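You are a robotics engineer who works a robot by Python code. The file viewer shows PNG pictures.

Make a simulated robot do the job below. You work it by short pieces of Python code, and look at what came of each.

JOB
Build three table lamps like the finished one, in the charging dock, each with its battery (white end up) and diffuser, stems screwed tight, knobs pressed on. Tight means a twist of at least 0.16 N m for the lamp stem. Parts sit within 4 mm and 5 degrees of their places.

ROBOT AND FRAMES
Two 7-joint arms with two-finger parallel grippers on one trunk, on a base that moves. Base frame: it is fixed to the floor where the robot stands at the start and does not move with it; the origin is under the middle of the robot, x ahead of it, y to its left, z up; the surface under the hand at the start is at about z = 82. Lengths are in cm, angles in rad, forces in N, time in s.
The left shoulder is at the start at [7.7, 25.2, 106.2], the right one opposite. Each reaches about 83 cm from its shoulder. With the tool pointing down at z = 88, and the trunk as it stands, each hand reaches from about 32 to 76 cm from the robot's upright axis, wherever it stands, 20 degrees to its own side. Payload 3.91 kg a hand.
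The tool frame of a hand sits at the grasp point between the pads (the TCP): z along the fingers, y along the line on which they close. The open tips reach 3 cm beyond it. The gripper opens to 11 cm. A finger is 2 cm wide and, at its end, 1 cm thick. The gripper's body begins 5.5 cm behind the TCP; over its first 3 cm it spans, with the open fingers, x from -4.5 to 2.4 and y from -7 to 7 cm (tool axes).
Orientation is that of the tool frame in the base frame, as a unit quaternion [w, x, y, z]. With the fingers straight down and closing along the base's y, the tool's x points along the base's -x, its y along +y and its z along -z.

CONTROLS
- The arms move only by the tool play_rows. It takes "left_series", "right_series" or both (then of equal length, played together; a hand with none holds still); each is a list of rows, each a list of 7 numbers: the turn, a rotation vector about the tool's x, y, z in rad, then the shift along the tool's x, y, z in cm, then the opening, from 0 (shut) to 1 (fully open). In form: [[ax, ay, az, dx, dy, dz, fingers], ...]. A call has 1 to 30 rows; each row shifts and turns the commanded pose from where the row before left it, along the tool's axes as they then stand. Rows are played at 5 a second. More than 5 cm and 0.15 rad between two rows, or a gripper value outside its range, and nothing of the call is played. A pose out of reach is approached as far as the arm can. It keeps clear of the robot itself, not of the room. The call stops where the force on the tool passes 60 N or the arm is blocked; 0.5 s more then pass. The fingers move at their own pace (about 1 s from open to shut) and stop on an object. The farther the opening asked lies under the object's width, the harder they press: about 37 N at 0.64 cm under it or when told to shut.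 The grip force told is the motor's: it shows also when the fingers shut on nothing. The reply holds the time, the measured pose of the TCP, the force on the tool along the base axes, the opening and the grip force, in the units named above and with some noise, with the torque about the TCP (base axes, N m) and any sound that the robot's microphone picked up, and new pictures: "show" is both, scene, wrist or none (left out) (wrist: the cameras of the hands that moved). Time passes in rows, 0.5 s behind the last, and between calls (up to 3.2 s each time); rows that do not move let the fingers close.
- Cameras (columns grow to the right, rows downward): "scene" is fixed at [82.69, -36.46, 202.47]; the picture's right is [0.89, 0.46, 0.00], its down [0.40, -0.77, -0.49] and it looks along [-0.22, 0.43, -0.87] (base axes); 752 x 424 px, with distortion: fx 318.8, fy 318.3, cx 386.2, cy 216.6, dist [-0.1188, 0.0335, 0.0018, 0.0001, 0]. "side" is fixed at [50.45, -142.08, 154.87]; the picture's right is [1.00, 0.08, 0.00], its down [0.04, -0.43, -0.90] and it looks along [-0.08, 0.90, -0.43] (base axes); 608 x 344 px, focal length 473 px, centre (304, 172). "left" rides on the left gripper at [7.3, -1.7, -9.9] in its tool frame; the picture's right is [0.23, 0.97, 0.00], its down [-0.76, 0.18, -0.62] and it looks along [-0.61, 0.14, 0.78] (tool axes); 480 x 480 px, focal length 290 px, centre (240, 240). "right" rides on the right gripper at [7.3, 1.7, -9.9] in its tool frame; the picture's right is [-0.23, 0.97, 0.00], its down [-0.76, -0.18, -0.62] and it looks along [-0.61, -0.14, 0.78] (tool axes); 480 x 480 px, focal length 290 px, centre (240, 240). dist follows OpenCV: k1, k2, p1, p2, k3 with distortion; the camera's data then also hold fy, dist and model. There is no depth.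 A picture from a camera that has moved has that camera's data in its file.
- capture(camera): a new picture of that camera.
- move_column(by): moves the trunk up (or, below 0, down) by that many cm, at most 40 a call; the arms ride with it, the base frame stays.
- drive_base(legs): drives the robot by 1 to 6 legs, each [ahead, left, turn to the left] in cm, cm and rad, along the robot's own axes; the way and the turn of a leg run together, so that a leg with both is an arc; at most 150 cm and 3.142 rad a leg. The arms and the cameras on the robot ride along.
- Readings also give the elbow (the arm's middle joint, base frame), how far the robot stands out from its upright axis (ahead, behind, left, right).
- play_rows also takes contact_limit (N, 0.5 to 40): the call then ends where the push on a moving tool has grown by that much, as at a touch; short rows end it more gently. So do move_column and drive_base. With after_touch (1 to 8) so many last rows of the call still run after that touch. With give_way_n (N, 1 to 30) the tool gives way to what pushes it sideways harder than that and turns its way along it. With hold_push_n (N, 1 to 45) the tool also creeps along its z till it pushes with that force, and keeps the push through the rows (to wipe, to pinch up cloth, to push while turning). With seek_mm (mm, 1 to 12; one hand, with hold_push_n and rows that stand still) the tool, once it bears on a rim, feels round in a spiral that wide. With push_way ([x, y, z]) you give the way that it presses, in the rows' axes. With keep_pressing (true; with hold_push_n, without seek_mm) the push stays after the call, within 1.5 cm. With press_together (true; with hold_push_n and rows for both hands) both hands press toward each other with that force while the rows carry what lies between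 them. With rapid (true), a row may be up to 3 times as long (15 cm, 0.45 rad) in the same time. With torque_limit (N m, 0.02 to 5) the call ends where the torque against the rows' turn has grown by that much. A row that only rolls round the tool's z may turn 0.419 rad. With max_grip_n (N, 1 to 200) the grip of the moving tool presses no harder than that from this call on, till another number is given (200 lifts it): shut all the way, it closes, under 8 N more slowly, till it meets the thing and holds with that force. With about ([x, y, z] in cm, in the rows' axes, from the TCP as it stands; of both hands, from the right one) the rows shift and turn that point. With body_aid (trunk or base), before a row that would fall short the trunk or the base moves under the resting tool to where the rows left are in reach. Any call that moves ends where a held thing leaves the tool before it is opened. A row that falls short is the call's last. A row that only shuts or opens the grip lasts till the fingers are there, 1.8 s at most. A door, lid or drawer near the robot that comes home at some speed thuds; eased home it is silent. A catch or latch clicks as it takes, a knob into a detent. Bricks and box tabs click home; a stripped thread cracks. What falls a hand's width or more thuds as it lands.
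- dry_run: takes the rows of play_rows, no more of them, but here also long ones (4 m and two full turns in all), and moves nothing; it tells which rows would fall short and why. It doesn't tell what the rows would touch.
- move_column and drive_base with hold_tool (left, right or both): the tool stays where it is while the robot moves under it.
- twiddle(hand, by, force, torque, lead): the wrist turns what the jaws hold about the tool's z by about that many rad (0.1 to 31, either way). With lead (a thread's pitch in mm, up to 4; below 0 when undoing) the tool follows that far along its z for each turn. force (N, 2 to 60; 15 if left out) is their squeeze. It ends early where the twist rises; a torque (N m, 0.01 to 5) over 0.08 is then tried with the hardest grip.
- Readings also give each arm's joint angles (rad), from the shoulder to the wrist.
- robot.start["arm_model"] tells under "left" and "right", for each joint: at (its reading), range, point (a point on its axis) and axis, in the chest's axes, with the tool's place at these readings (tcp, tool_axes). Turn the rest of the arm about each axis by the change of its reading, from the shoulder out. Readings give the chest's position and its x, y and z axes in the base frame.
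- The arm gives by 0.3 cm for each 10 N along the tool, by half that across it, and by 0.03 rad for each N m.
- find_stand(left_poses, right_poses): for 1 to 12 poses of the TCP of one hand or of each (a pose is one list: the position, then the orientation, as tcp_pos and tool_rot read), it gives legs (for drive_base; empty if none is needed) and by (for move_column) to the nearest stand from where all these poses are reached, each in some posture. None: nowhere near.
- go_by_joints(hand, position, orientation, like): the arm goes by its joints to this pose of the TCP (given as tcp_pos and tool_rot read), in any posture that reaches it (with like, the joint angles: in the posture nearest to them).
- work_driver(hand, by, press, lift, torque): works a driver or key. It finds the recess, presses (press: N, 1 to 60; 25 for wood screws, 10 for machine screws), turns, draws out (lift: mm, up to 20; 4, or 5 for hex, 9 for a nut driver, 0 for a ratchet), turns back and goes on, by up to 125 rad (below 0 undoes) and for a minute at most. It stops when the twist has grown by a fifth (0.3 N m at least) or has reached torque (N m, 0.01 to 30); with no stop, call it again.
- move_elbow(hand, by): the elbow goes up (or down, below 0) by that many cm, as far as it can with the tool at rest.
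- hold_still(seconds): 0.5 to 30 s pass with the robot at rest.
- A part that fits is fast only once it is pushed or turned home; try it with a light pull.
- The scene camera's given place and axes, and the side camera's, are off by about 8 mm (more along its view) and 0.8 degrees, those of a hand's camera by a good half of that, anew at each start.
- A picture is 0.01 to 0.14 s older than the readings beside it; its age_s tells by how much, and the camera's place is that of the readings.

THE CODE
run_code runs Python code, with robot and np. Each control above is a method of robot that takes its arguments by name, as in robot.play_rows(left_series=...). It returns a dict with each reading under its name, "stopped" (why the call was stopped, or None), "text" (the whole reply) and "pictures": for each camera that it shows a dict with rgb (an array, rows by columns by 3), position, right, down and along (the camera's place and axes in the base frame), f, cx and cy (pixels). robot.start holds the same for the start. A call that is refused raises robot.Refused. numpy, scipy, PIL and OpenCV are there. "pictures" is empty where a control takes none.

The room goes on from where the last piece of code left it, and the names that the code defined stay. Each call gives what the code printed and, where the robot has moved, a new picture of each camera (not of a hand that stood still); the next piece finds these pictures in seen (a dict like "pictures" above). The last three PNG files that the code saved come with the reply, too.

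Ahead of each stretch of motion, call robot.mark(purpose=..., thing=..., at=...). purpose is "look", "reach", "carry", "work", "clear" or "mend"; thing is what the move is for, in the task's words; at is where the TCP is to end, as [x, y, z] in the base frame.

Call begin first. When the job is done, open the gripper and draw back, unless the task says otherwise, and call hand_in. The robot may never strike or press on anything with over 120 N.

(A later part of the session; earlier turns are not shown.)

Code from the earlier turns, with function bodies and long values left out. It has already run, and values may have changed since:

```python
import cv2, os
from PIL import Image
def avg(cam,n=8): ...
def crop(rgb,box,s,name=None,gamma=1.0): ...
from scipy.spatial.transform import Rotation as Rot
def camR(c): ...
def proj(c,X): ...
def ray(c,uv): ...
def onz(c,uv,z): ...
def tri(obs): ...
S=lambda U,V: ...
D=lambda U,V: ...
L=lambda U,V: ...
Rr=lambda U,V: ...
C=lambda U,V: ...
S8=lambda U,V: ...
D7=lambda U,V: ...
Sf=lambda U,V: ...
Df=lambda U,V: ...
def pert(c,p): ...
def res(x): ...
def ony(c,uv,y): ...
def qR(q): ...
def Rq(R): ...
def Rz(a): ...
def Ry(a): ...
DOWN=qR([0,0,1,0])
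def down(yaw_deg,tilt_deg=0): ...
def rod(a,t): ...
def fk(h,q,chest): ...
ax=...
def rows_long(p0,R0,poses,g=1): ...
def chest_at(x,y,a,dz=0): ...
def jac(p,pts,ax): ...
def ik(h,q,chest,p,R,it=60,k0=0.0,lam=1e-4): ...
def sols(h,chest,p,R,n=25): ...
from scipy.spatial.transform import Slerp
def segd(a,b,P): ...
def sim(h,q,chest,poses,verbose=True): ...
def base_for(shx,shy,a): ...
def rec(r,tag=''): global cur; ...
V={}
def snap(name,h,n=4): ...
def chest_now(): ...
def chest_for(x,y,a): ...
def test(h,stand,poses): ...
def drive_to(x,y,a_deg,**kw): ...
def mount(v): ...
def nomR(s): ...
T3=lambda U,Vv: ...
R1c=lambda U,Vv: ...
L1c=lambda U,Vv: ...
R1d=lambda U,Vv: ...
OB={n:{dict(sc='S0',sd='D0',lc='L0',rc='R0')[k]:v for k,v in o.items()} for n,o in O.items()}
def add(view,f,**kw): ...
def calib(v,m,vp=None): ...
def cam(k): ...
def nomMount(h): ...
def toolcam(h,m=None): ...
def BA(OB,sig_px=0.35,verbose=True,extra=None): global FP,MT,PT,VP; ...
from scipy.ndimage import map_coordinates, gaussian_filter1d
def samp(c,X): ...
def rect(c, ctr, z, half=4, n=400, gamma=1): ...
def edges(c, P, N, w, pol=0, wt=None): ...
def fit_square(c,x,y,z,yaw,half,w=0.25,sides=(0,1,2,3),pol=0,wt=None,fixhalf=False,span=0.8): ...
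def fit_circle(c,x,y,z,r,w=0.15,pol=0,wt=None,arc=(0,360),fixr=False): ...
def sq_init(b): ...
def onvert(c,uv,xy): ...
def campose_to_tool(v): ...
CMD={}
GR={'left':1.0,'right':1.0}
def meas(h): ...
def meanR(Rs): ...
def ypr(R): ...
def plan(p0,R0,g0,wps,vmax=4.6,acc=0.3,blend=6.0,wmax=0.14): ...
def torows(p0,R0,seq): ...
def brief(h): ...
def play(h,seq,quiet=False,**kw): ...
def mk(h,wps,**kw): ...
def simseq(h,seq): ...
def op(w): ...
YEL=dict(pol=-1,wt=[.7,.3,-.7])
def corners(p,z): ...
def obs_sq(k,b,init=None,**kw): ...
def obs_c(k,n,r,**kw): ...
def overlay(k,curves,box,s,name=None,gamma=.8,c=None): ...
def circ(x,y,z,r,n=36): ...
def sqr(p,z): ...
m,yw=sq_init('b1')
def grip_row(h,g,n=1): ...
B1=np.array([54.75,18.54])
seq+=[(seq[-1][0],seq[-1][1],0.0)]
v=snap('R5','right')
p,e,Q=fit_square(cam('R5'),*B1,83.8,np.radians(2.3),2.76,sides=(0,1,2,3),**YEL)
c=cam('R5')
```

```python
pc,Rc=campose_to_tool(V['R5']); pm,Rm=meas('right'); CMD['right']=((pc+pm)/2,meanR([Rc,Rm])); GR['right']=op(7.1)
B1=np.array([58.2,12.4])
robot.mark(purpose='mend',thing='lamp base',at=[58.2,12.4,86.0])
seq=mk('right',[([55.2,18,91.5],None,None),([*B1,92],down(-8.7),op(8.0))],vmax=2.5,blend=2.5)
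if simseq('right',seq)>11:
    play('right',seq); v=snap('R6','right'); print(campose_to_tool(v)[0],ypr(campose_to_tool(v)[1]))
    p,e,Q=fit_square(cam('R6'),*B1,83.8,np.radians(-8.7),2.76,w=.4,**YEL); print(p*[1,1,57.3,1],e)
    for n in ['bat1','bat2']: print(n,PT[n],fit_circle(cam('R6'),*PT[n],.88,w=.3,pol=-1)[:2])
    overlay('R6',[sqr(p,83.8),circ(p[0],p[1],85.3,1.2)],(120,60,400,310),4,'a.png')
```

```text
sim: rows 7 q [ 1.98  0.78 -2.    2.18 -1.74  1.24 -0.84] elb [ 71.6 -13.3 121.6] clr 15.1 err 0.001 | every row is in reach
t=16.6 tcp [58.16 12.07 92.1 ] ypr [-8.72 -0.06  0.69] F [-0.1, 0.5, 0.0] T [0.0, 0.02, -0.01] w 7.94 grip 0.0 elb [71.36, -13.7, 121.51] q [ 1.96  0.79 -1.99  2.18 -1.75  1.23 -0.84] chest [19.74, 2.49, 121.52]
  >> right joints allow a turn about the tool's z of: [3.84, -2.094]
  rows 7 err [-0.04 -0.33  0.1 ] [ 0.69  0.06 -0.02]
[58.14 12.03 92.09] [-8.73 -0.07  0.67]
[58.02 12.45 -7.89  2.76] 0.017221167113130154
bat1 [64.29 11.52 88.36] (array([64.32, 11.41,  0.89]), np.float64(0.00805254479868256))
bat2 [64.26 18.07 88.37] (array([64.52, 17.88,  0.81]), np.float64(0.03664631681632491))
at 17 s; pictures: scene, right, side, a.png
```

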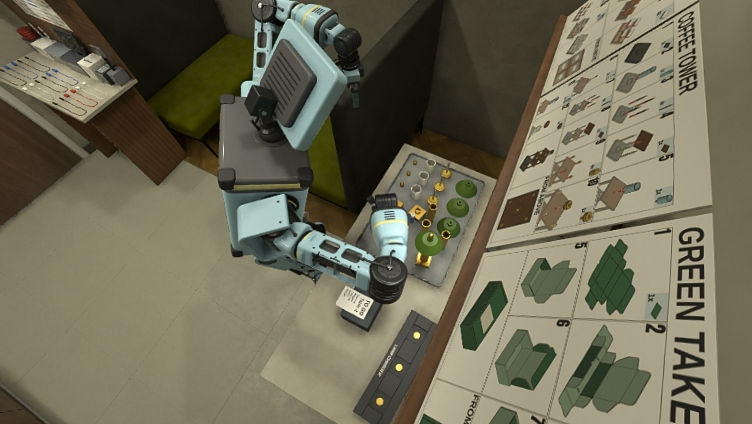

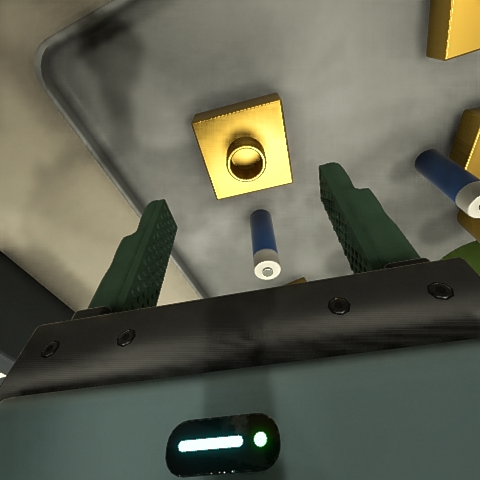

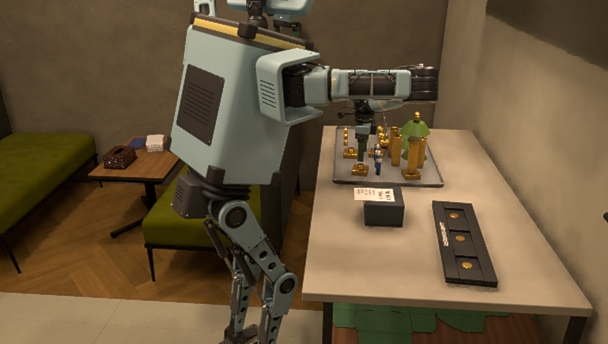

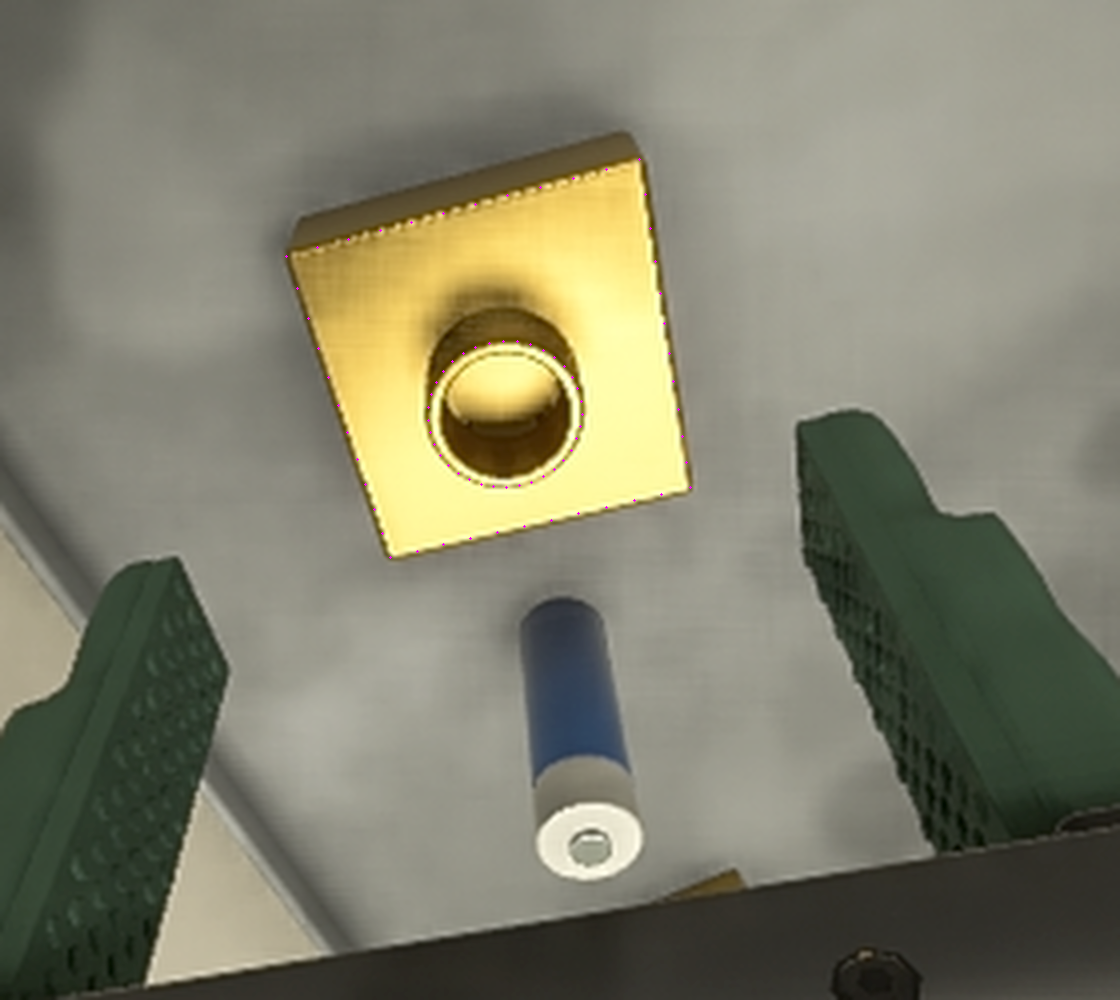

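```python
def anchor(h,k=None,wplan=0.25):
    pm,Rm=meas(h); P=[pm];Rs=[Rm]
    if k is not None: pc,Rc=campose_to_tool(V[k]); P+=[pc];Rs+=[Rc]
    pp,Rp=CMD[h]; p=np.mean(P,0); R=meanR(Rs)
    if np.linalg.norm(p-pp)>0.25 or Rot.from_matrix(R@Rp.T).magnitude()>0.008: wplan=0
    CMD[h]=(p*(1-wplan)+pp*wplan,Slerp([0,1],Rot.from_matrix([R,Rp]))(wplan).as_matrix())
def line(h,p,R=None,g=None,n=4):
    p0,R0=CMD[h]; R=R0 if R is None else R; g0=GR[h]; g=g0 if g is None else g; sl=Slerp([0,1],Rot.from_matrix([R0,R]))
    return [(p0+(np.array(p,float)-p0)*t,sl(t).as_matrix(),g0+(g-g0)*t) for t in np.linspace(0,1,n+1)[1:]]
def ok(r): return r['stopped'] is None
anchor('right','R6')
B1=np.array([58.02,12.47])
r=play('right',line('right',[*B1,86.0],down(-7.9),op(7.2),5),contact_limit=8)
if ok(r) and np.abs(meas('right')[0]-[*B1,86.0]).max()<0.3:
    r=play('right',grip_row('right',0.0))
v=snap('R7','right'); print(campose_to_tool(v)[0],ypr(campose_to_tool(v)[1]))
p,e,Q=fit_square(cam('R7'),*B1,83.8,np.radians(-7.9),2.76,w=.3,**YEL); print(p*[1,1,57.3,1],e)
overlay('R7',[sqr(p,83.8),circ(p[0],p[1],85.3,1.2)],(120,100,400,310),4,'a.png')
```

```text
t=19.6 tcp [58.02 12.56 85.88] ypr [-8.15  0.15  0.45] F [-0.7, 0.1, -0.2] T [-0.03, 0.01, -0.02] w 7.23 grip 0.1 elb [71.34, -11.92, 118.26] q [ 1.86  0.72 -2.06  2.1  -1.88  1.14 -0.82] chest [19.82, 2.58, 121.37]
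  >> right joints allow a turn about the tool's z of: [4.014, -2.269]
  rows 5 err [ 0.    0.09 -0.12] [ 0.45 -0.15 -0.25]
t=20.6 tcp [57.92 12.55 85.81] ypr [-8.15 -0.22  0.13] F [0.3, 0.1, 0.8] T [0.02, -0.02, -0.03] w 5.55 grip 37.3 elb [71.34, -11.92, 118.26] q [ 1.85  0.72 -2.06  2.09 -1.87  1.14 -0.83] chest [19.82, 2.58, 121.37]
  >> right joints allow a turn about the tool's z of: [4.014, -2.269]
  rows 1 err [-0.1   0.08 -0.19] [ 0.13  0.22 -0.25]
[58.1  12.53 85.74] [-8.15 -0.16  0.17]
[58.04 12.46 -8.14  2.79] 0.011922929374488245
at 21 s; pictures: scene, right, side, a.png
```

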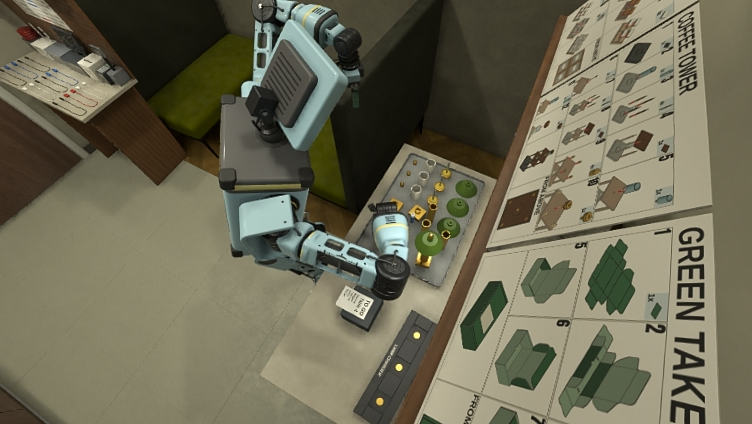

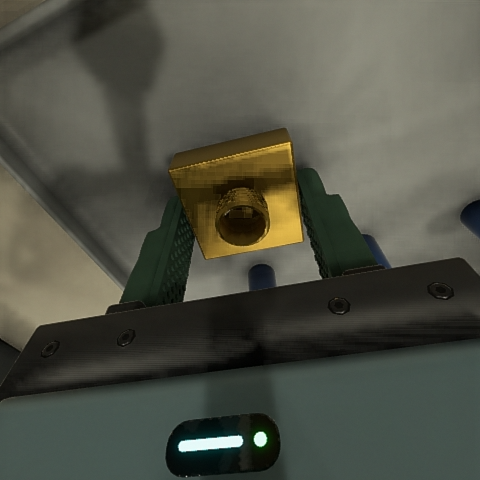

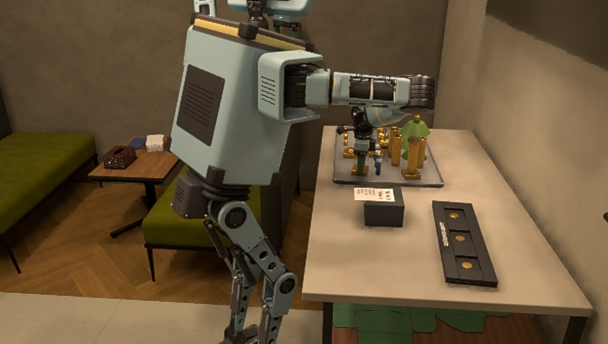

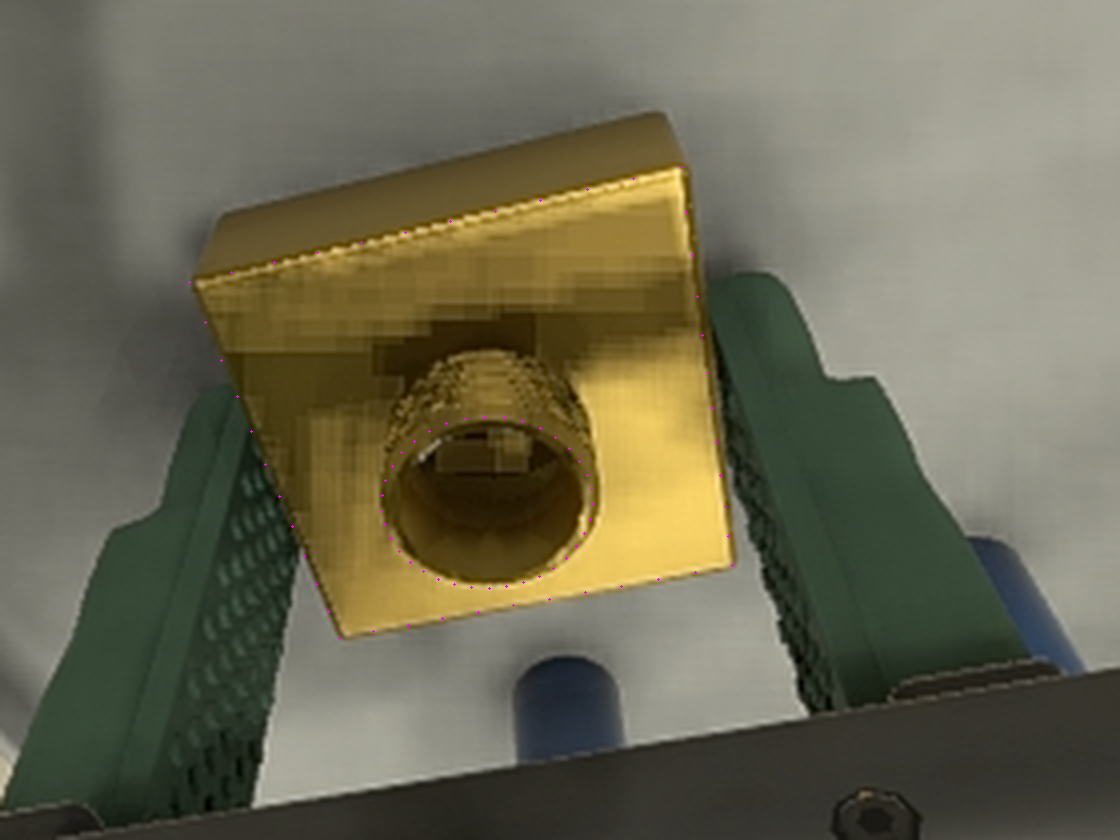

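```python
anchor('right','R7')
p0=CMD['right'][0]
P3=np.array([83.55,-41.8]); YD=-94.2
seq=mk('right',[([p0[0],p0[1],99],down(-8),None),([68,-7,101],None,None),([*P3,99],down(YD),None)],blend=[7,12])
if simseq('right',seq)>11:
    robot.mark(purpose='carry',thing='lamp base',at=[83.55,-41.8,86.6])
    play('right',seq); v=snap('R8','right',6); print(campose_to_tool(v)[0],ypr(campose_to_tool(v)[1]))
    overlay('R8',[sqr([*P3,np.radians(-4.2),2.9],83.6),circ(*P3,82.9,1.2)],(100,0,400,300),4,'a.png',gamma=.6)
```

```text
sim: rows 19 q [ 2.31  1.96 -1.85  1.4  -1.74  1.65 -1.31] elb [ 52.9 -44.5 116. ] clr 13.5 err 0.000 | every row is in reach
t=24.8 tcp [ 83.4  -41.78  99.01] ypr [-94.13   0.25   0.07] F [-0.3, 0.8, -2.7] T [-0.01, 0.0, -0.01] w 5.55 grip 37.0 elb [53.06, -44.66, 116.53] q [ 2.23  1.96 -1.8   1.41 -1.7   1.63 -1.31] chest [19.97, 2.71, 121.2]
  >> right joints allow a turn about the tool's z of: [4.363, -1.571]
  rows 19 err [-0.15  0.02  0.01] [ 0.07 -0.25  0.07]
[ 83.5  -41.85  99.  ] [-93.98   0.07   0.18]
at 25 s; pictures: scene, right, side, a.png
```

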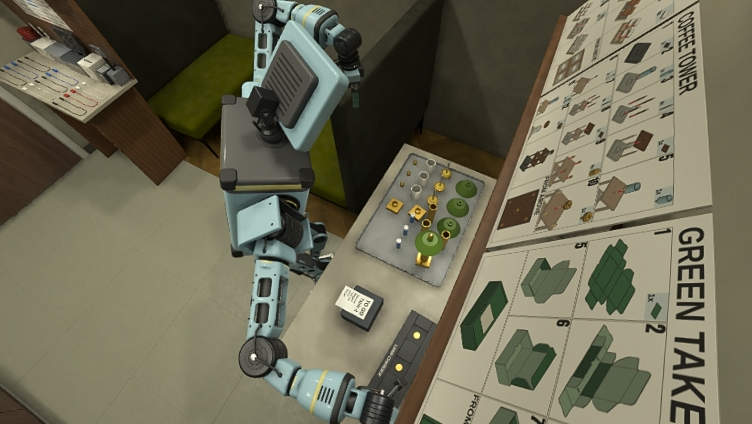

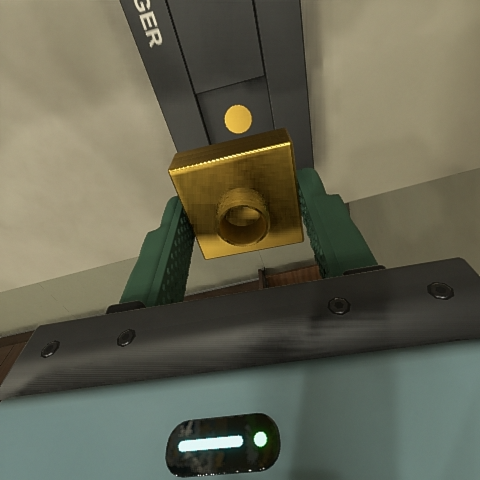

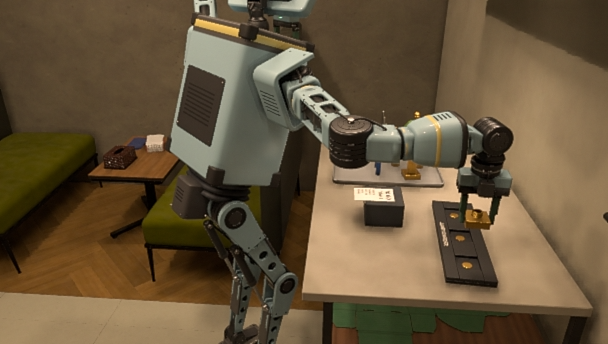

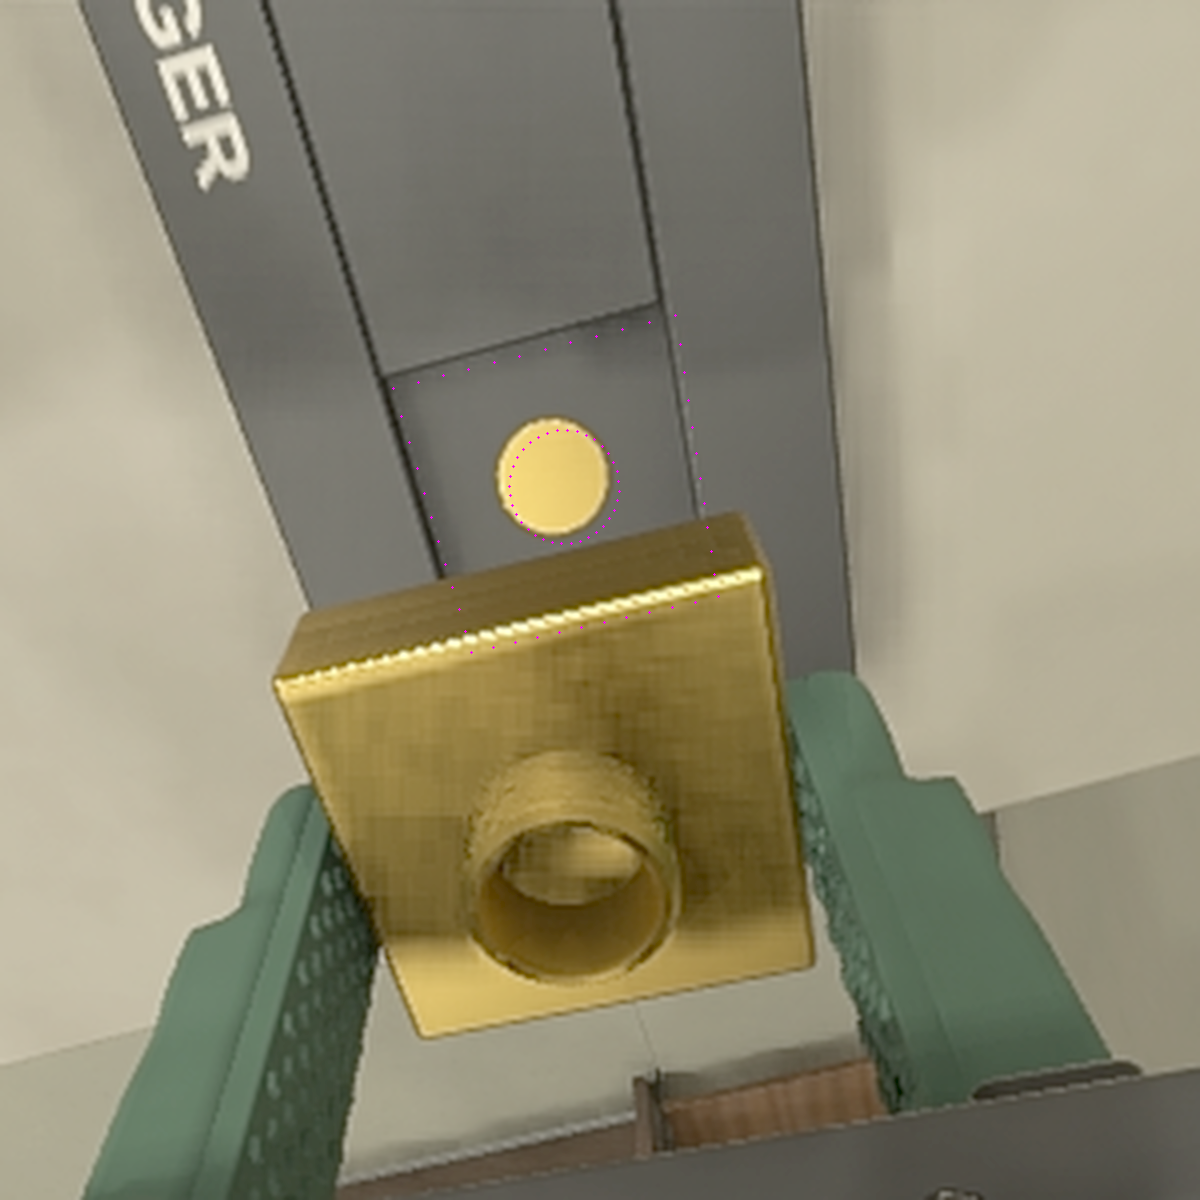

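```python
print(obs_c('R8','p3',1.22,w=.45,**YEL)); print(obs_c('R6','bat1',.88,w=.3,pol=-1))
print(obs_sq('R5','b2',sides=(0,2,3),fixhalf=True)); 
for i in (2,3): OB['b2c%d'%i].pop('R5',None)
def extra(mt,vp,P):
    r=[(P['p1'][2]-P['p2'][2])/.03,(P['p3'][2]-P['p2'][2])/.03]+list((P['p1']+P['p3']-2*P['p2'])[:2]/.03)
    for g in (['bat1','bat2','bat3'],['stemA','stemB','stemC'],['dif1','dif2','dif3'],['rod1','rod2','rod3'],['sh1','sh2','sh3'],[b+'c%d'%i for i in(1,2,3,4) for b in('b1','b2','b3')]):
        z=np.array([P[n][2] for n in g]); r+=list((z-z.mean())/.04)
    return np.array(r)
BA(OB,verbose=False,extra=extra)
def show(ns):
    for n in ns: print(n,PT[n],{k:round(float(np.linalg.norm(proj(cam(k),PT[n])[0]-uv)),1) for k,uv in OB[n].items()})
for b in ['b1','b2','b3']: m,yw=sq_init(b); print(b,m,np.degrees(yw))
show(['bat1','bat2','bat3','p1','p2','p3','stemA','stemB','stemC','dif1','rod1','sh1'])
def camraw(k):
    c=calib(V[k],MT[V[k]['hand']]); c['rgb']=V[k]['rgb']; return c
def tc(k):
    c=toolcam(V[k]['hand']); c['rgb']=V[k]['rgb']; return c
def hcam(k):
    """camera in a hand-fixed upright frame (tool frame turned so that z is up, x away from camera)"""
    c=tc(k); d=dict(c); d['position']=DOWN@c['position']
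    for a in('right','down','along'): d[a]=DOWN@c[a]
    return d
for z in (-1.9,-2.0,-2.1): p,e,_=fit_square(hcam('R8'),0,0,z,0,2.78,w=.25,**YEL); print('held',z,p*[1,1,57.3,1],e)
c=cam('R8')
for uv in [(100+384/4,378/4),(100+661/4,301/4),(100+441/4,577/4),(100+702/4,521/4),(100+265/4,0),(100+612/4,0)]: print(onz(c,uv,83.6))
print(fit_circle(c,*PT['p3'],1.22,**YEL)[:2])
Image.fromarray(rect(c,PT['p3'][:2]+[0,2],83.6,7,980,.5)).save('a.png')
```

```text
(array([ 83.38, -41.5 ,   1.19]), np.float64(0.008))
(array([64.32, 11.41,  0.89]), np.float64(0.008))
(array([54.84, 27.66, -5.03,  2.76]), np.float64(0.015))
right [-0.2  -0.01 -0.43 -0.01  0.18  0.42] +- [0.03 0.05 0.06 0.08 0.08 0.07]
left [-0.29  0.13  0.56 -0.15 -0.05 -0.03] +- [0.03 0.05 0.06 0.1  0.1  0.08]
scene [ 0.01  0.29  1.23 -0.58  0.44  0.36] +- [0.46 0.4  0.2  0.17 0.2  0.12]
side [ 0.22  0.53  0.31  0.16  0.11 -0.18] +- [0.45 0.4  0.4  0.13 0.15 0.21]
finger [0.94 2.96] [array([ 0. , -0.1,  0.2,  0.3, -0.1, -0.3, -0.1,  0.4]), array([-0.1,  0.3,  0. , -0.2, -0.3,  0. ,  0.4, -0.2])]
L0 [-0.01  0.04  0.06  0.12 -0.02  0.03]
L1 [ 0.04  0.03 -0.07  0.02  0.01  0.01]
L2 [ 0.01 -0.02  0.01 -0.03 -0.03 -0.02]
L3 [ 0.01 -0.02 -0.   -0.04 -0.01 -0.03]
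R0 [ 0.02 -0.03  0.01 -0.03 -0.03 -0.07]
R1 [ 0.01  0.01 -0.01  0.06  0.    0.04]
R2 [-0.03  0.04  0.03  0.01  0.01  0.01]
R3 [ 0.01 -0.02  0.02 -0.03 -0.02 -0.02]
R4 [-0.1  -0.02 -0.02  0.    0.04 -0.01]
R5 [-0.03 -0.02 -0.01 -0.01  0.01  0.01]
R6 [ 0.    0.08 -0.01  0.02  0.    0.02]
R8 [ 0.01 -0.01  0.   -0.01 -0.01  0.  ]
b1 [54.71 18.56 83.94] 2.4376781645139283
b2 [54.71 27.58 83.94] -4.708639355348381
b3 [64.77 28.91 83.94] -13.80892957732338
bat1 [64.23 11.53 88.45] {'S0': 0.2, 'D0': 0.2, 'L1': 0.3, 'R2': 0.2, 'R3': 0.1, 'R4': 0.3, 'R6': 0.1}
bat2 [64.21 18.08 88.46] {'S0': 0.1, 'D0': 0.2, 'R0': 0.7, 'R1': 0.1, 'L1': 0.3, 'R2': 0.1, 'R3': 0.2, 'R4': 0.2}
bat3 [64.23 24.55 88.43] {'S0': 0.4, 'D0': 0.5, 'R1': 0.3, 'L1': 0.1, 'R2': 0.0, 'R3': 0.1}
p1 [ 85.24 -16.54  82.94] {'S0': 0.1, 'D0': 0.3, 'R1': 0.1, 'R2': 0.2}
p2 [ 84.33 -29.03  82.94] {'S0': 0.2, 'D0': 0.2, 'R1': 0.2, 'R2': 0.3}
p3 [ 83.42 -41.53  82.95] {'S0': 0.2, 'D0': 0.2, 'R1': 0.3, 'R8': 0.1}
stemA [71.21 20.58 93.61] {'S0': 0.2, 'D0': 0.4, 'R2': 0.1, 'R3': 0.2}
stemB [70.72 28.59 93.61] {'S0': 0.1, 'D0': 0.3, 'R1': 0.2, 'R3': 0.1}
stemC [79.78 19.58 93.61] {'S0': 0.2, 'D0': 0.2, 'R2': 0.1, 'R3': 0.1}
dif1 [60.22 37.12 87.5 ] {'S0': 0.3, 'D0': 0.1, 'L0': 0.1, 'L1': 0.1, 'R2': 0.0, 'R3': 0.0, 'L2': 0.0}
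rod1 [68.24 37.1  92.35] {'S0': 0.8, 'D0': 0.1, 'L1': 0.4, 'R2': 0.1, 'R3': 0.1}
sh1 [79.26 29.07 86.29] {'R2': 0.2, 'R3': 0.1, 'S0': 0.2}
held -1.9 [-0.07 -0.05  0.42  2.76] 0.01666955798376768
held -2.0 [-0.01 -0.06  0.42  2.78] 0.016851229551080094
held -2.1 [ 0.05 -0.08  0.42  2.81] 0.01689740091799785
[ 80.8  -38.47  83.6 ]
[ 86.48 -38.81  83.6 ]
[ 80.44 -42.62  83.6 ]
[ 86.29 -43.17  83.6 ]
[ 81.14 -32.41  83.6 ]
[ 86.79 -34.17  83.6 ]
(array([ 83.41, -41.53,   1.19]), np.float64(0.00785449404075278))
at 25 s; pictures: a.png
```

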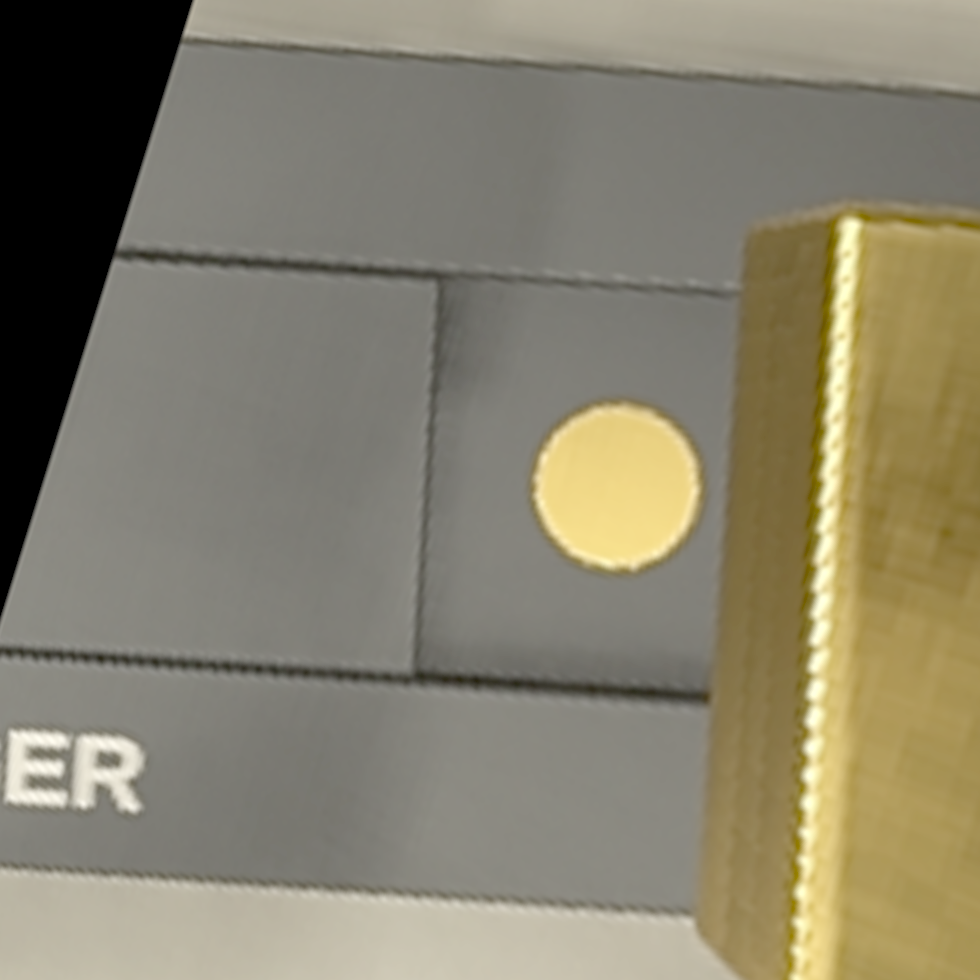

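```python
_cnt=[0]
def fix(h,name=None):
    """re-anchor the commanded pose on the readings and a fresh picture"""
    if name is None: _cnt[0]+=1; name='t%d'%_cnt[0]; snap(name,h,1)
    anchor(h,name); return name
anchor('right','R8')
P3=np.array([83.43,-41.53]); YD=-94.05
play('right',mk('right',[([*P3,88.1],down(YD),None)],vmax=3)); fix('right'); print(CMD['right'][0],ypr(CMD['right'][1]))
seq=line('right',[*P3,87.9],down(YD),n=1); p0=CMD['right']
seq+=[(np.array([*P3,z]),down(YD),0.) for z in np.arange(87.65,86.2,-0.22)]
r=play('right',seq,contact_limit=5); snap('R9','right'); snap('D9','side')
crop(V['D9']['rgb'],(420,200,520,300),9,'a.png',.6)
```

```text
t=26.7 tcp [ 83.53 -41.45  88.05] ypr [-94.05   0.16  -0.01] F [-0.3, -0.1, -3.0] T [-0.03, -0.03, 0.01] w 5.55 grip 37.2 elb [53.68, -43.83, 115.25] q [ 2.34  1.93 -2.23  1.31 -1.66  1.31 -1.32] chest [19.71, 2.45, 121.61]
  >> right joints allow a turn about the tool's z of: [4.363, -1.571]
  rows 7 err [ 0.1   0.08 -0.05] [-0.01 -0.16 -0.  ]
[ 83.51 -41.49  88.06] [-94.05   0.12   0.04]
t=28.5 tcp [ 83.48 -41.42  87.2 ] ypr [-93.89  -0.08  -0.08] F [-0.8, -1.4, -2.7] T [-0.06, 0.01, 0.04] w 5.55 grip 37.4 elb [54.26, -43.39, 115.4] q [ 2.34  1.91 -2.27  1.29 -1.65  1.27 -1.32] chest [19.7, 2.43, 121.61]
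  >> right joints allow a turn about the tool's z of: [4.363, -1.571] | stopped in row 6 (right hand): the force on the tool changed by as much as was asked; the commanded pose now lies on the row's line, as far along as the tool got
  rows 8 err [0.05 0.11 0.87] [-0.08  0.08  0.16]
at 28 s; pictures: scene, right, side, a.png
```

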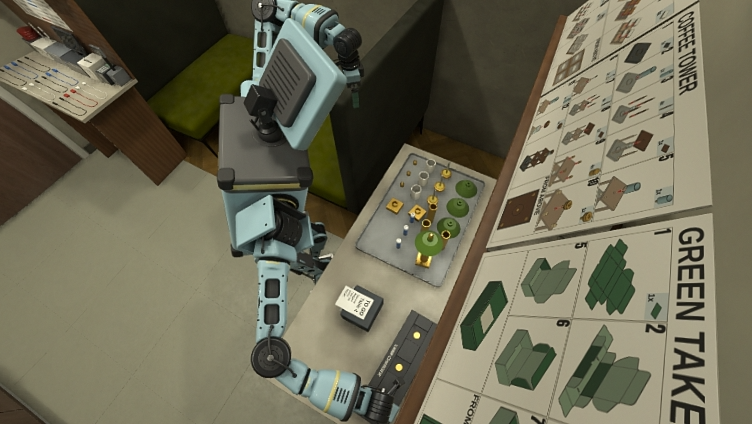

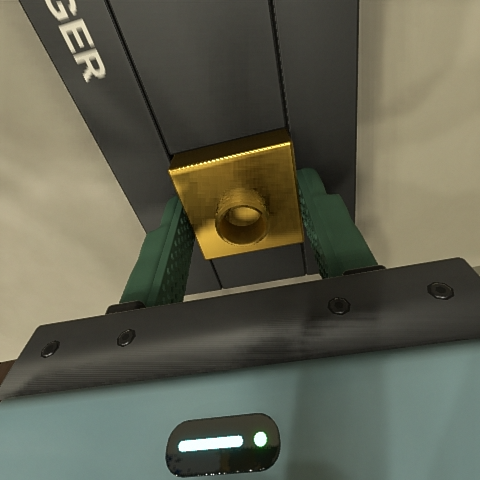

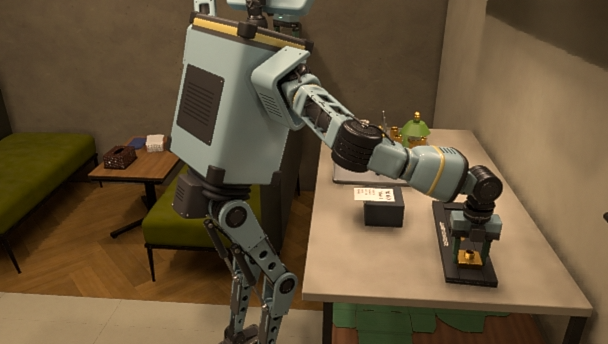

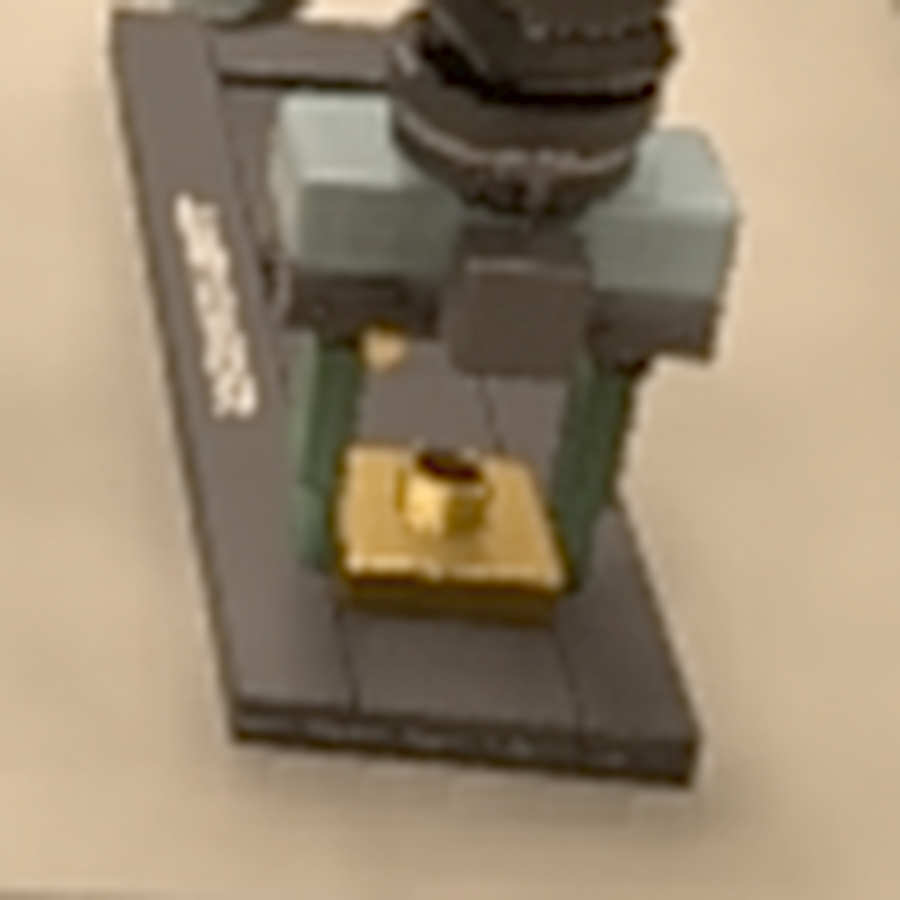

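```python
print(campose_to_tool(V['R9'])[0],ypr(campose_to_tool(V['R9'])[1]))
c=hcam('R9')
a=rect(c,(0,0),-3.7,6,720,.45); b=rect(hcam('R8'),(0,0),-3.7,6,720,.45)
for im in (a,b):
    for t in (-2.78,2.78):
        k=int(360-t*60); im[k,::6]=(255,0,255); im[::6,k]=(255,0,255)
Image.fromarray(np.hstack([a,b])).save('a.png')
crop(V['R9']['rgb'],(140,90,340,300),6,'b.png',.45)
```

```text
[ 83.54 -41.54  87.18] [-93.99   0.01  -0.1 ]
at 28 s; pictures: a.png, b.png
```

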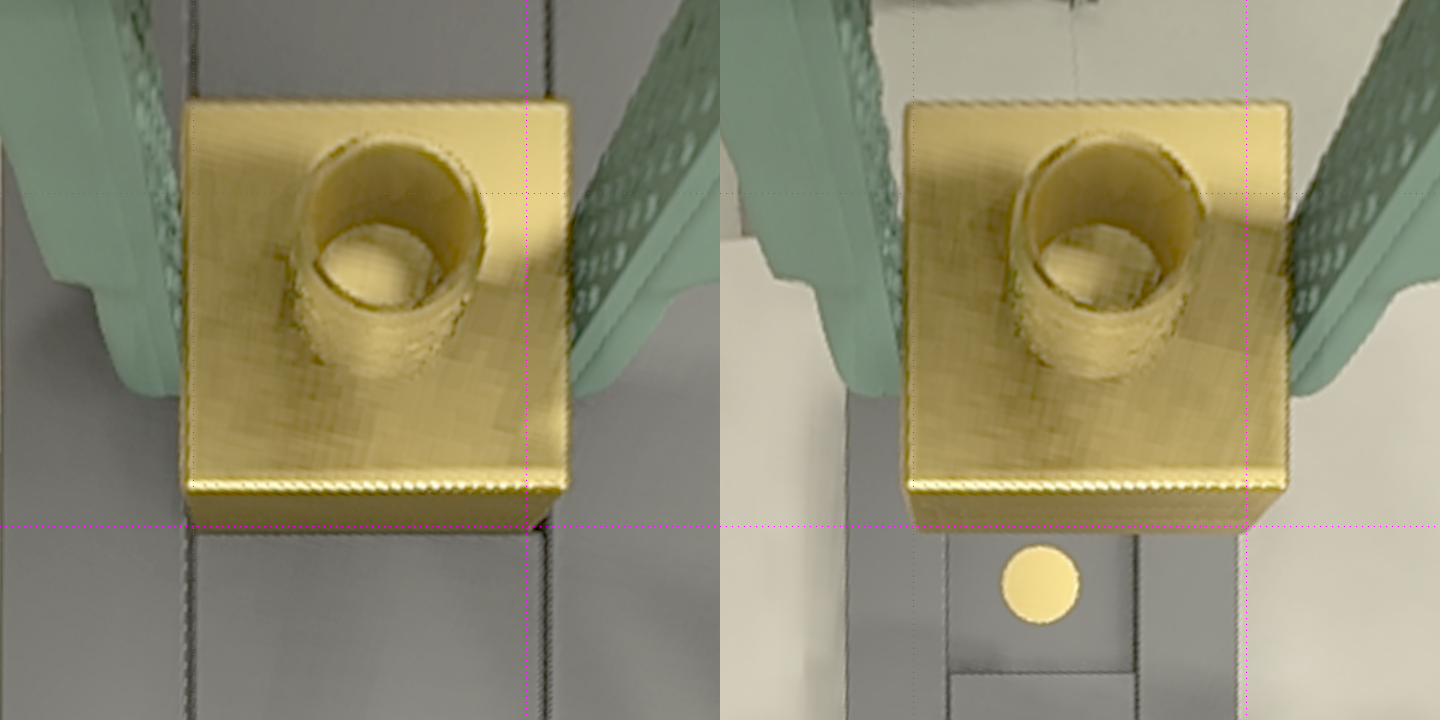

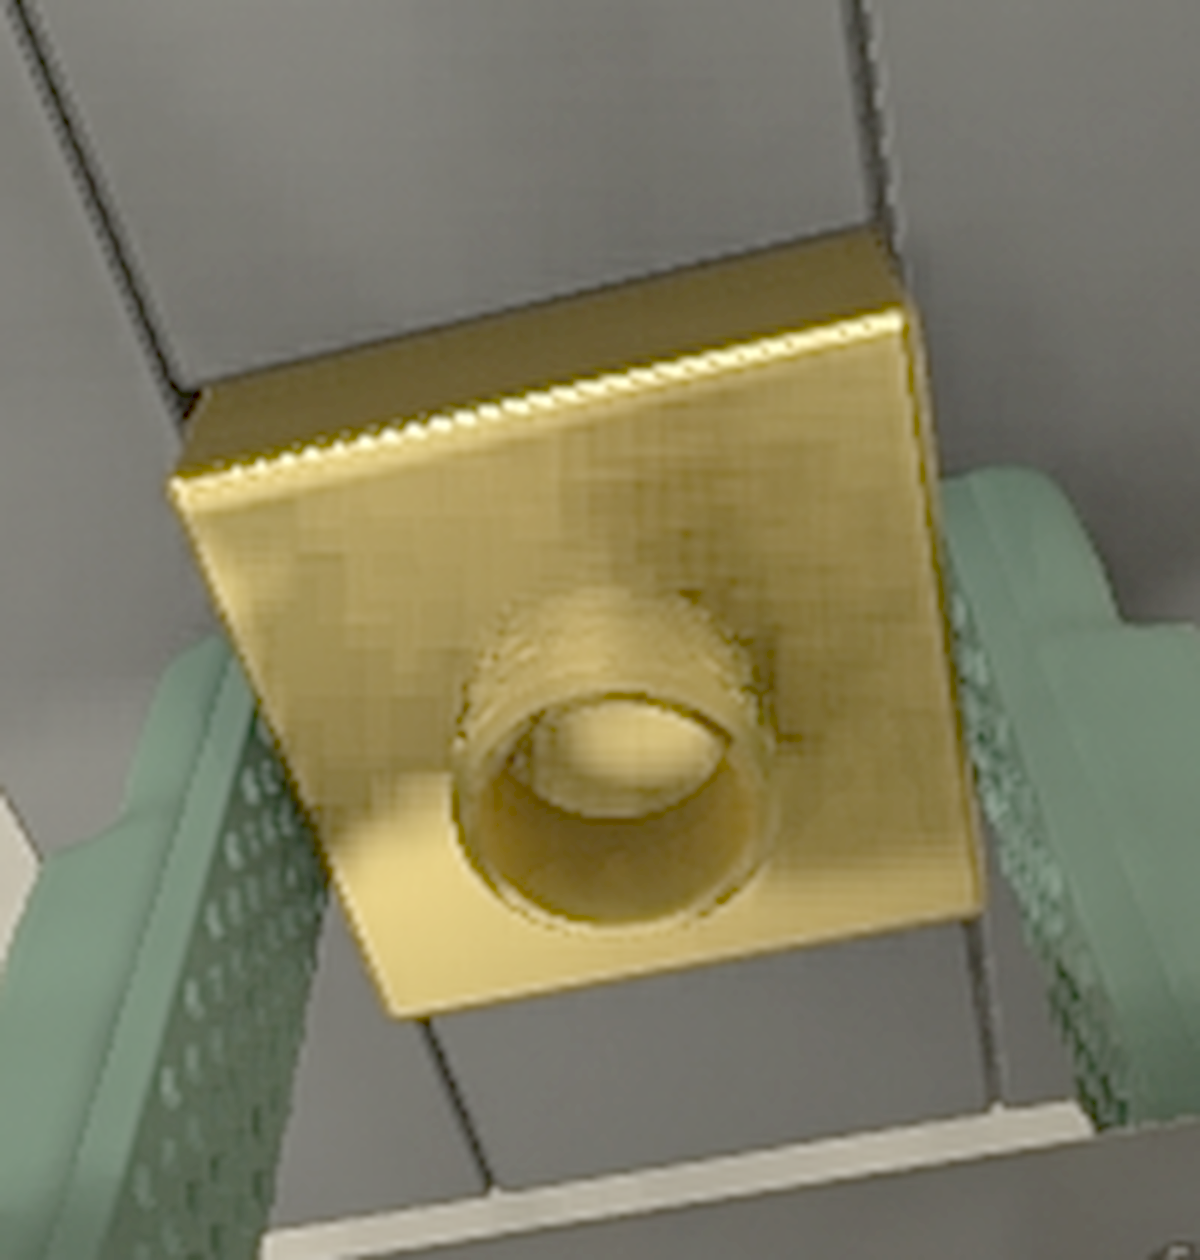

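```python
def prof(c,o,dirv,along,ts,ss):
    X=np.array(o)[None,None,:]+ts[:,None,None]*np.array(dirv)[None,None,:]+ss[None,:,None]*np.array(along)[None,None,:]
    return samp(c,X).mean(2).mean(1)
ex=Rz(np.radians(-3.8))@[1,0,0]; ey=Rz(np.radians(-3.8))@[0,1,0]
import matplotlib; matplotlib.use('Agg'); import matplotlib.pyplot as plt
fig,ax=plt.subplots(2,1,figsize=(14,9))
for k in ['R8','R9']:
    c=cam(k); ts=np.arange(-7,7,.01); y=prof(c,[83.42,-41.53,83.7],ex,ey,ts,np.linspace(4,6.5,30)); ax[0].plot(ts,y,label=k)
    g=np.abs(np.gradient(y)); 
    f=lambda a,b,arr:ts[(ts>a)&(ts<b)][arr[(ts>a)&(ts<b)].argmax()]
    print(k,c['position'],f(-3.3,-2.5,-y),f(2.5,3.3,-y),f(-6.6,-5.6,g),f(5.6,6.6,g))
    ts=np.arange(-4,4,.01); y=prof(c,[83.42,-41.53,83.7],ey,ex,ts,np.linspace(-2.2,2.2,40)); ax[1].plot(ts,y)
ax[0].grid();ax[1].grid(); ax[1].set_xlim(2,3.6); ax[1].set_ylim(0,100); ax[0].set_ylim(0,100);fig.savefig('a.png')
```

```text
Traceback (most recent call last):
  File "code28", line 6, in <module>
    import matplotlib; matplotlib.use('Agg'); import matplotlib.pyplot as plt
    ^^^^^^^^^^^^^^^^^
ModuleNotFoundError: No module named 'matplotlib'
at 28 s; pictures: none, as the robot has not moved
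```

```python
for k in ['R8','R9']:
    c=cam(k); ts=np.arange(-7,7,.01); y=prof(c,[83.42,-41.53,83.7],ex,ey,ts,np.linspace(4,6.5,30))
    g=np.abs(gaussian_filter1d(y,3,order=1)); 
    f=lambda a,b,arr:round(ts[(ts>a)&(ts<b)][arr[(ts>a)&(ts<b)].argmax()],2)
    print(k,c['position'],f(-3.3,-2.5,-y),f(2.5,3.3,-y),f(-6.8,-5.6,g),f(5.6,6.8,g))
    ts=np.arange(2.4,3.4,.04); y=prof(c,[83.42,-41.53,83.7],ey,ex,ts,np.linspace(-2.2,2.2,40)); print(np.c_[ts,y].T)
```

```text
R8 [ 85.59 -34.39 109.27] -2.88 2.87 -5.98 6.01
[[ 2.4   2.44  2.48  2.52  2.56  2.6   2.64  2.68  2.72  2.76  2.8   2.84  2.88  2.92  2.96  3.    3.04  3.08  3.12  3.16  3.2   3.24  3.28  3.32  3.36]
 [58.71 57.55 56.33 55.05 53.97 53.23 52.49 51.9  51.35 50.33 48.3  42.83 35.55 36.93 50.7  63.72 66.32 65.1  64.2  63.65 63.29 62.88 62.49 62.11 61.72]]
R9 [ 85.63 -34.01  97.42] -2.88 2.94 -6.0 6.1
[[ 2.4   2.44  2.48  2.52  2.56  2.6   2.64  2.68  2.72  2.76  2.8   2.84  2.88  2.92  2.96  3.    3.04  3.08  3.12  3.16  3.2   3.24  3.28  3.32  3.36]
 [25.14 24.96 24.76 24.56 23.95 23.54 22.98 22.23 21.9  21.54 21.05 20.7  20.2  16.14 17.16 32.28 39.76 39.34 39.27 39.94 40.58 40.96 41.28 41.7  41.97]]
at 28 s; pictures: none, as the robot has not moved
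```

```python
c=cam('D9'); pb=np.array([83.47,-41.5])
ang=np.radians(-3.9); exx=Rz(ang)@[1,0,0]; eyy=Rz(ang)@[0,1,0]
zs=np.arange(82.4,86.2,.1)
y=prof(c,np.r_[pb,0]-2.78*eyy,[0,0,1],exx,zs,np.linspace(-2,2,20)); print(np.c_[zs,y].T)
I=samp(c,(np.r_[pb,0]-2.78*eyy)[None,None,:]+zs[:,None,None]*np.array([0,0,1.])+np.linspace(-2,2,20)[None,:,None]*exx).mean(1); print((I[:,0]-I[:,2]).round(0))
# same profile for the free base in the hand (earlier side picture) and base 2 on the tray
for k,ctr,a in [('D1',[54.71,18.56],2.4)]:
    c=cam(k); e1=Rz(np.radians(a))@[1,0,0]; e2=Rz(np.radians(a))@[0,1,0]; zs=np.arange(81.2,85,.1)
    I=samp(c,(np.r_[ctr,0]-2.78*e2)[None,None,:]+zs[:,None,None]*np.array([0,0,1.])+np.linspace(-2,2,20)[None,:,None]*e1).mean(1); print(np.c_[zs,I.mean(1),I[:,0]-I[:,2]].T)
crop(V['D9']['rgb'],(450,240,495,285),22,'a.png',.6)
```

```text
[[82.4  82.5  82.6  82.7  82.8  82.9  83.   83.1  83.2  83.3  83.4  83.5  83.6  83.7  83.8  83.9  84.   84.1  84.2  84.3  84.4  84.5  84.6  84.7  84.8  84.9
  85.   85.1  85.2  85.3  85.4  85.5  85.6  85.7  85.8  85.9  86.   86.1 ]
 [35.91 35.48 35.22 35.04 34.84 34.48 33.8  32.91 31.95 30.85 29.62 28.07 25.6  22.08 18.34 15.47 14.01 13.37 13.61 14.21 14.81 15.12 15.11 14.92 14.62 15.23
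  18.12 26.13 38.05 52.73 71.27 88.81 99.49 98.62 93.24 89.05 86.74 84.99]]
[ 16.  16.  16.  16.  15.  15.  15.  15.  15.  15.  15.  15.  16.  17.  18.  19.  20.  22.  23.  24.  25.  27.  28.  29.  30.  31.  36.  46.  58.  70.  80.
  88.  95.  99. 102. 104. 105. 105.]
[[ 81.2   81.3   81.4   81.5   81.6   81.7   81.8   81.9   82.    82.1   82.2   82.3   82.4   82.5   82.6   82.7   82.8   82.9   83.    83.1   83.2   83.3
   83.4   83.5   83.6   83.7   83.8   83.9   84.    84.1   84.2   84.3   84.4   84.5   84.6   84.7   84.8   84.9 ]
 [145.34 145.39 145.44 145.42 145.4  145.37 143.02 130.   115.72 101.43  88.22  81.09  74.88  68.66  63.53  63.64  64.38  65.12  66.02  68.08  70.33  72.6
   75.11  80.    85.15  90.31  95.87 102.41 108.74 115.07 119.04 110.51 101.13  91.75  83.66  84.08  84.92  85.78]
 [ 47.42  47.24  47.17  47.57  48.    48.44  49.12  51.07  53.19  55.31  57.65  61.09  64.69  68.29  71.9   75.5   79.08  82.67  86.25  89.86  93.42  96.99
  100.52 103.88 107.19 110.5  113.6  115.27 116.72 118.17 119.25 118.48 117.54 116.59 115.58 114.25 112.89 111.53]]
at 28 s; pictures: a.png
```

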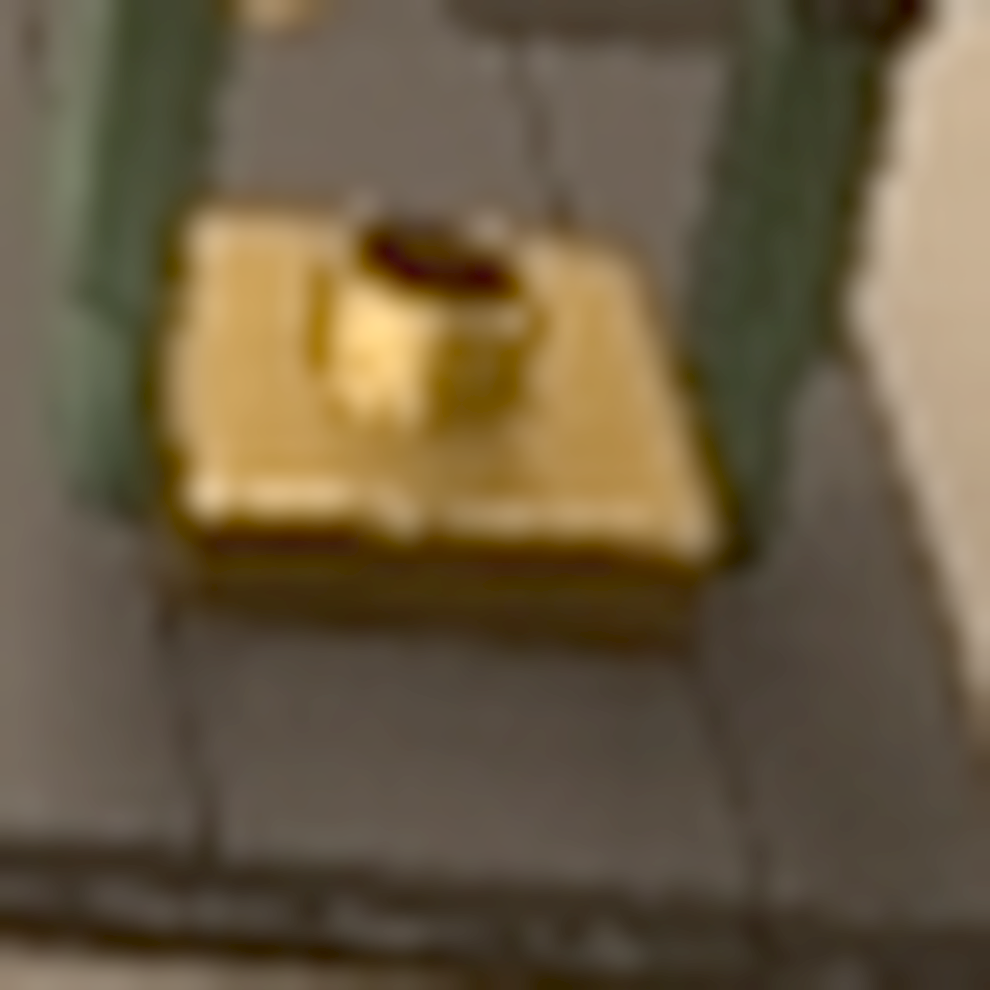

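```python
anchor('right','R9',0)
robot.mark(purpose='work',thing='lamp base',at=[83.45,-41.45,87.0])
r=play('right',grip_row('right',0.0,3),hold_push_n=8,seek_mm=2.5); snap('R10','right'); print(campose_to_tool(V['R10'])[0])
crop(V['R10']['rgb'],(140,90,340,300),5,'b.png',.45)
```

```text
t=45.5 tcp [ 83.27 -41.66  87.13] ypr [-94.62  -0.01  -0.16] F [1.1, -1.3, 5.4] T [0.07, 0.22, 0.07] w 5.55 grip 37.5 elb [54.36, -43.79, 116.83] q [ 2.2   1.88 -2.22  1.29 -1.57  1.21 -1.31] chest [19.73, 2.55, 121.61]
  >> right joints allow a turn about the tool's z of: [4.189, -1.571] | the right tool went since the first touch: [-0.09, -0.03, 0.0]
  rows 3 err [-0.24 -0.18 -0.06] [-0.07 -0.03 -0.68]
[ 83.37 -41.66  87.05]
at 46 s; pictures: scene, side, b.png
```

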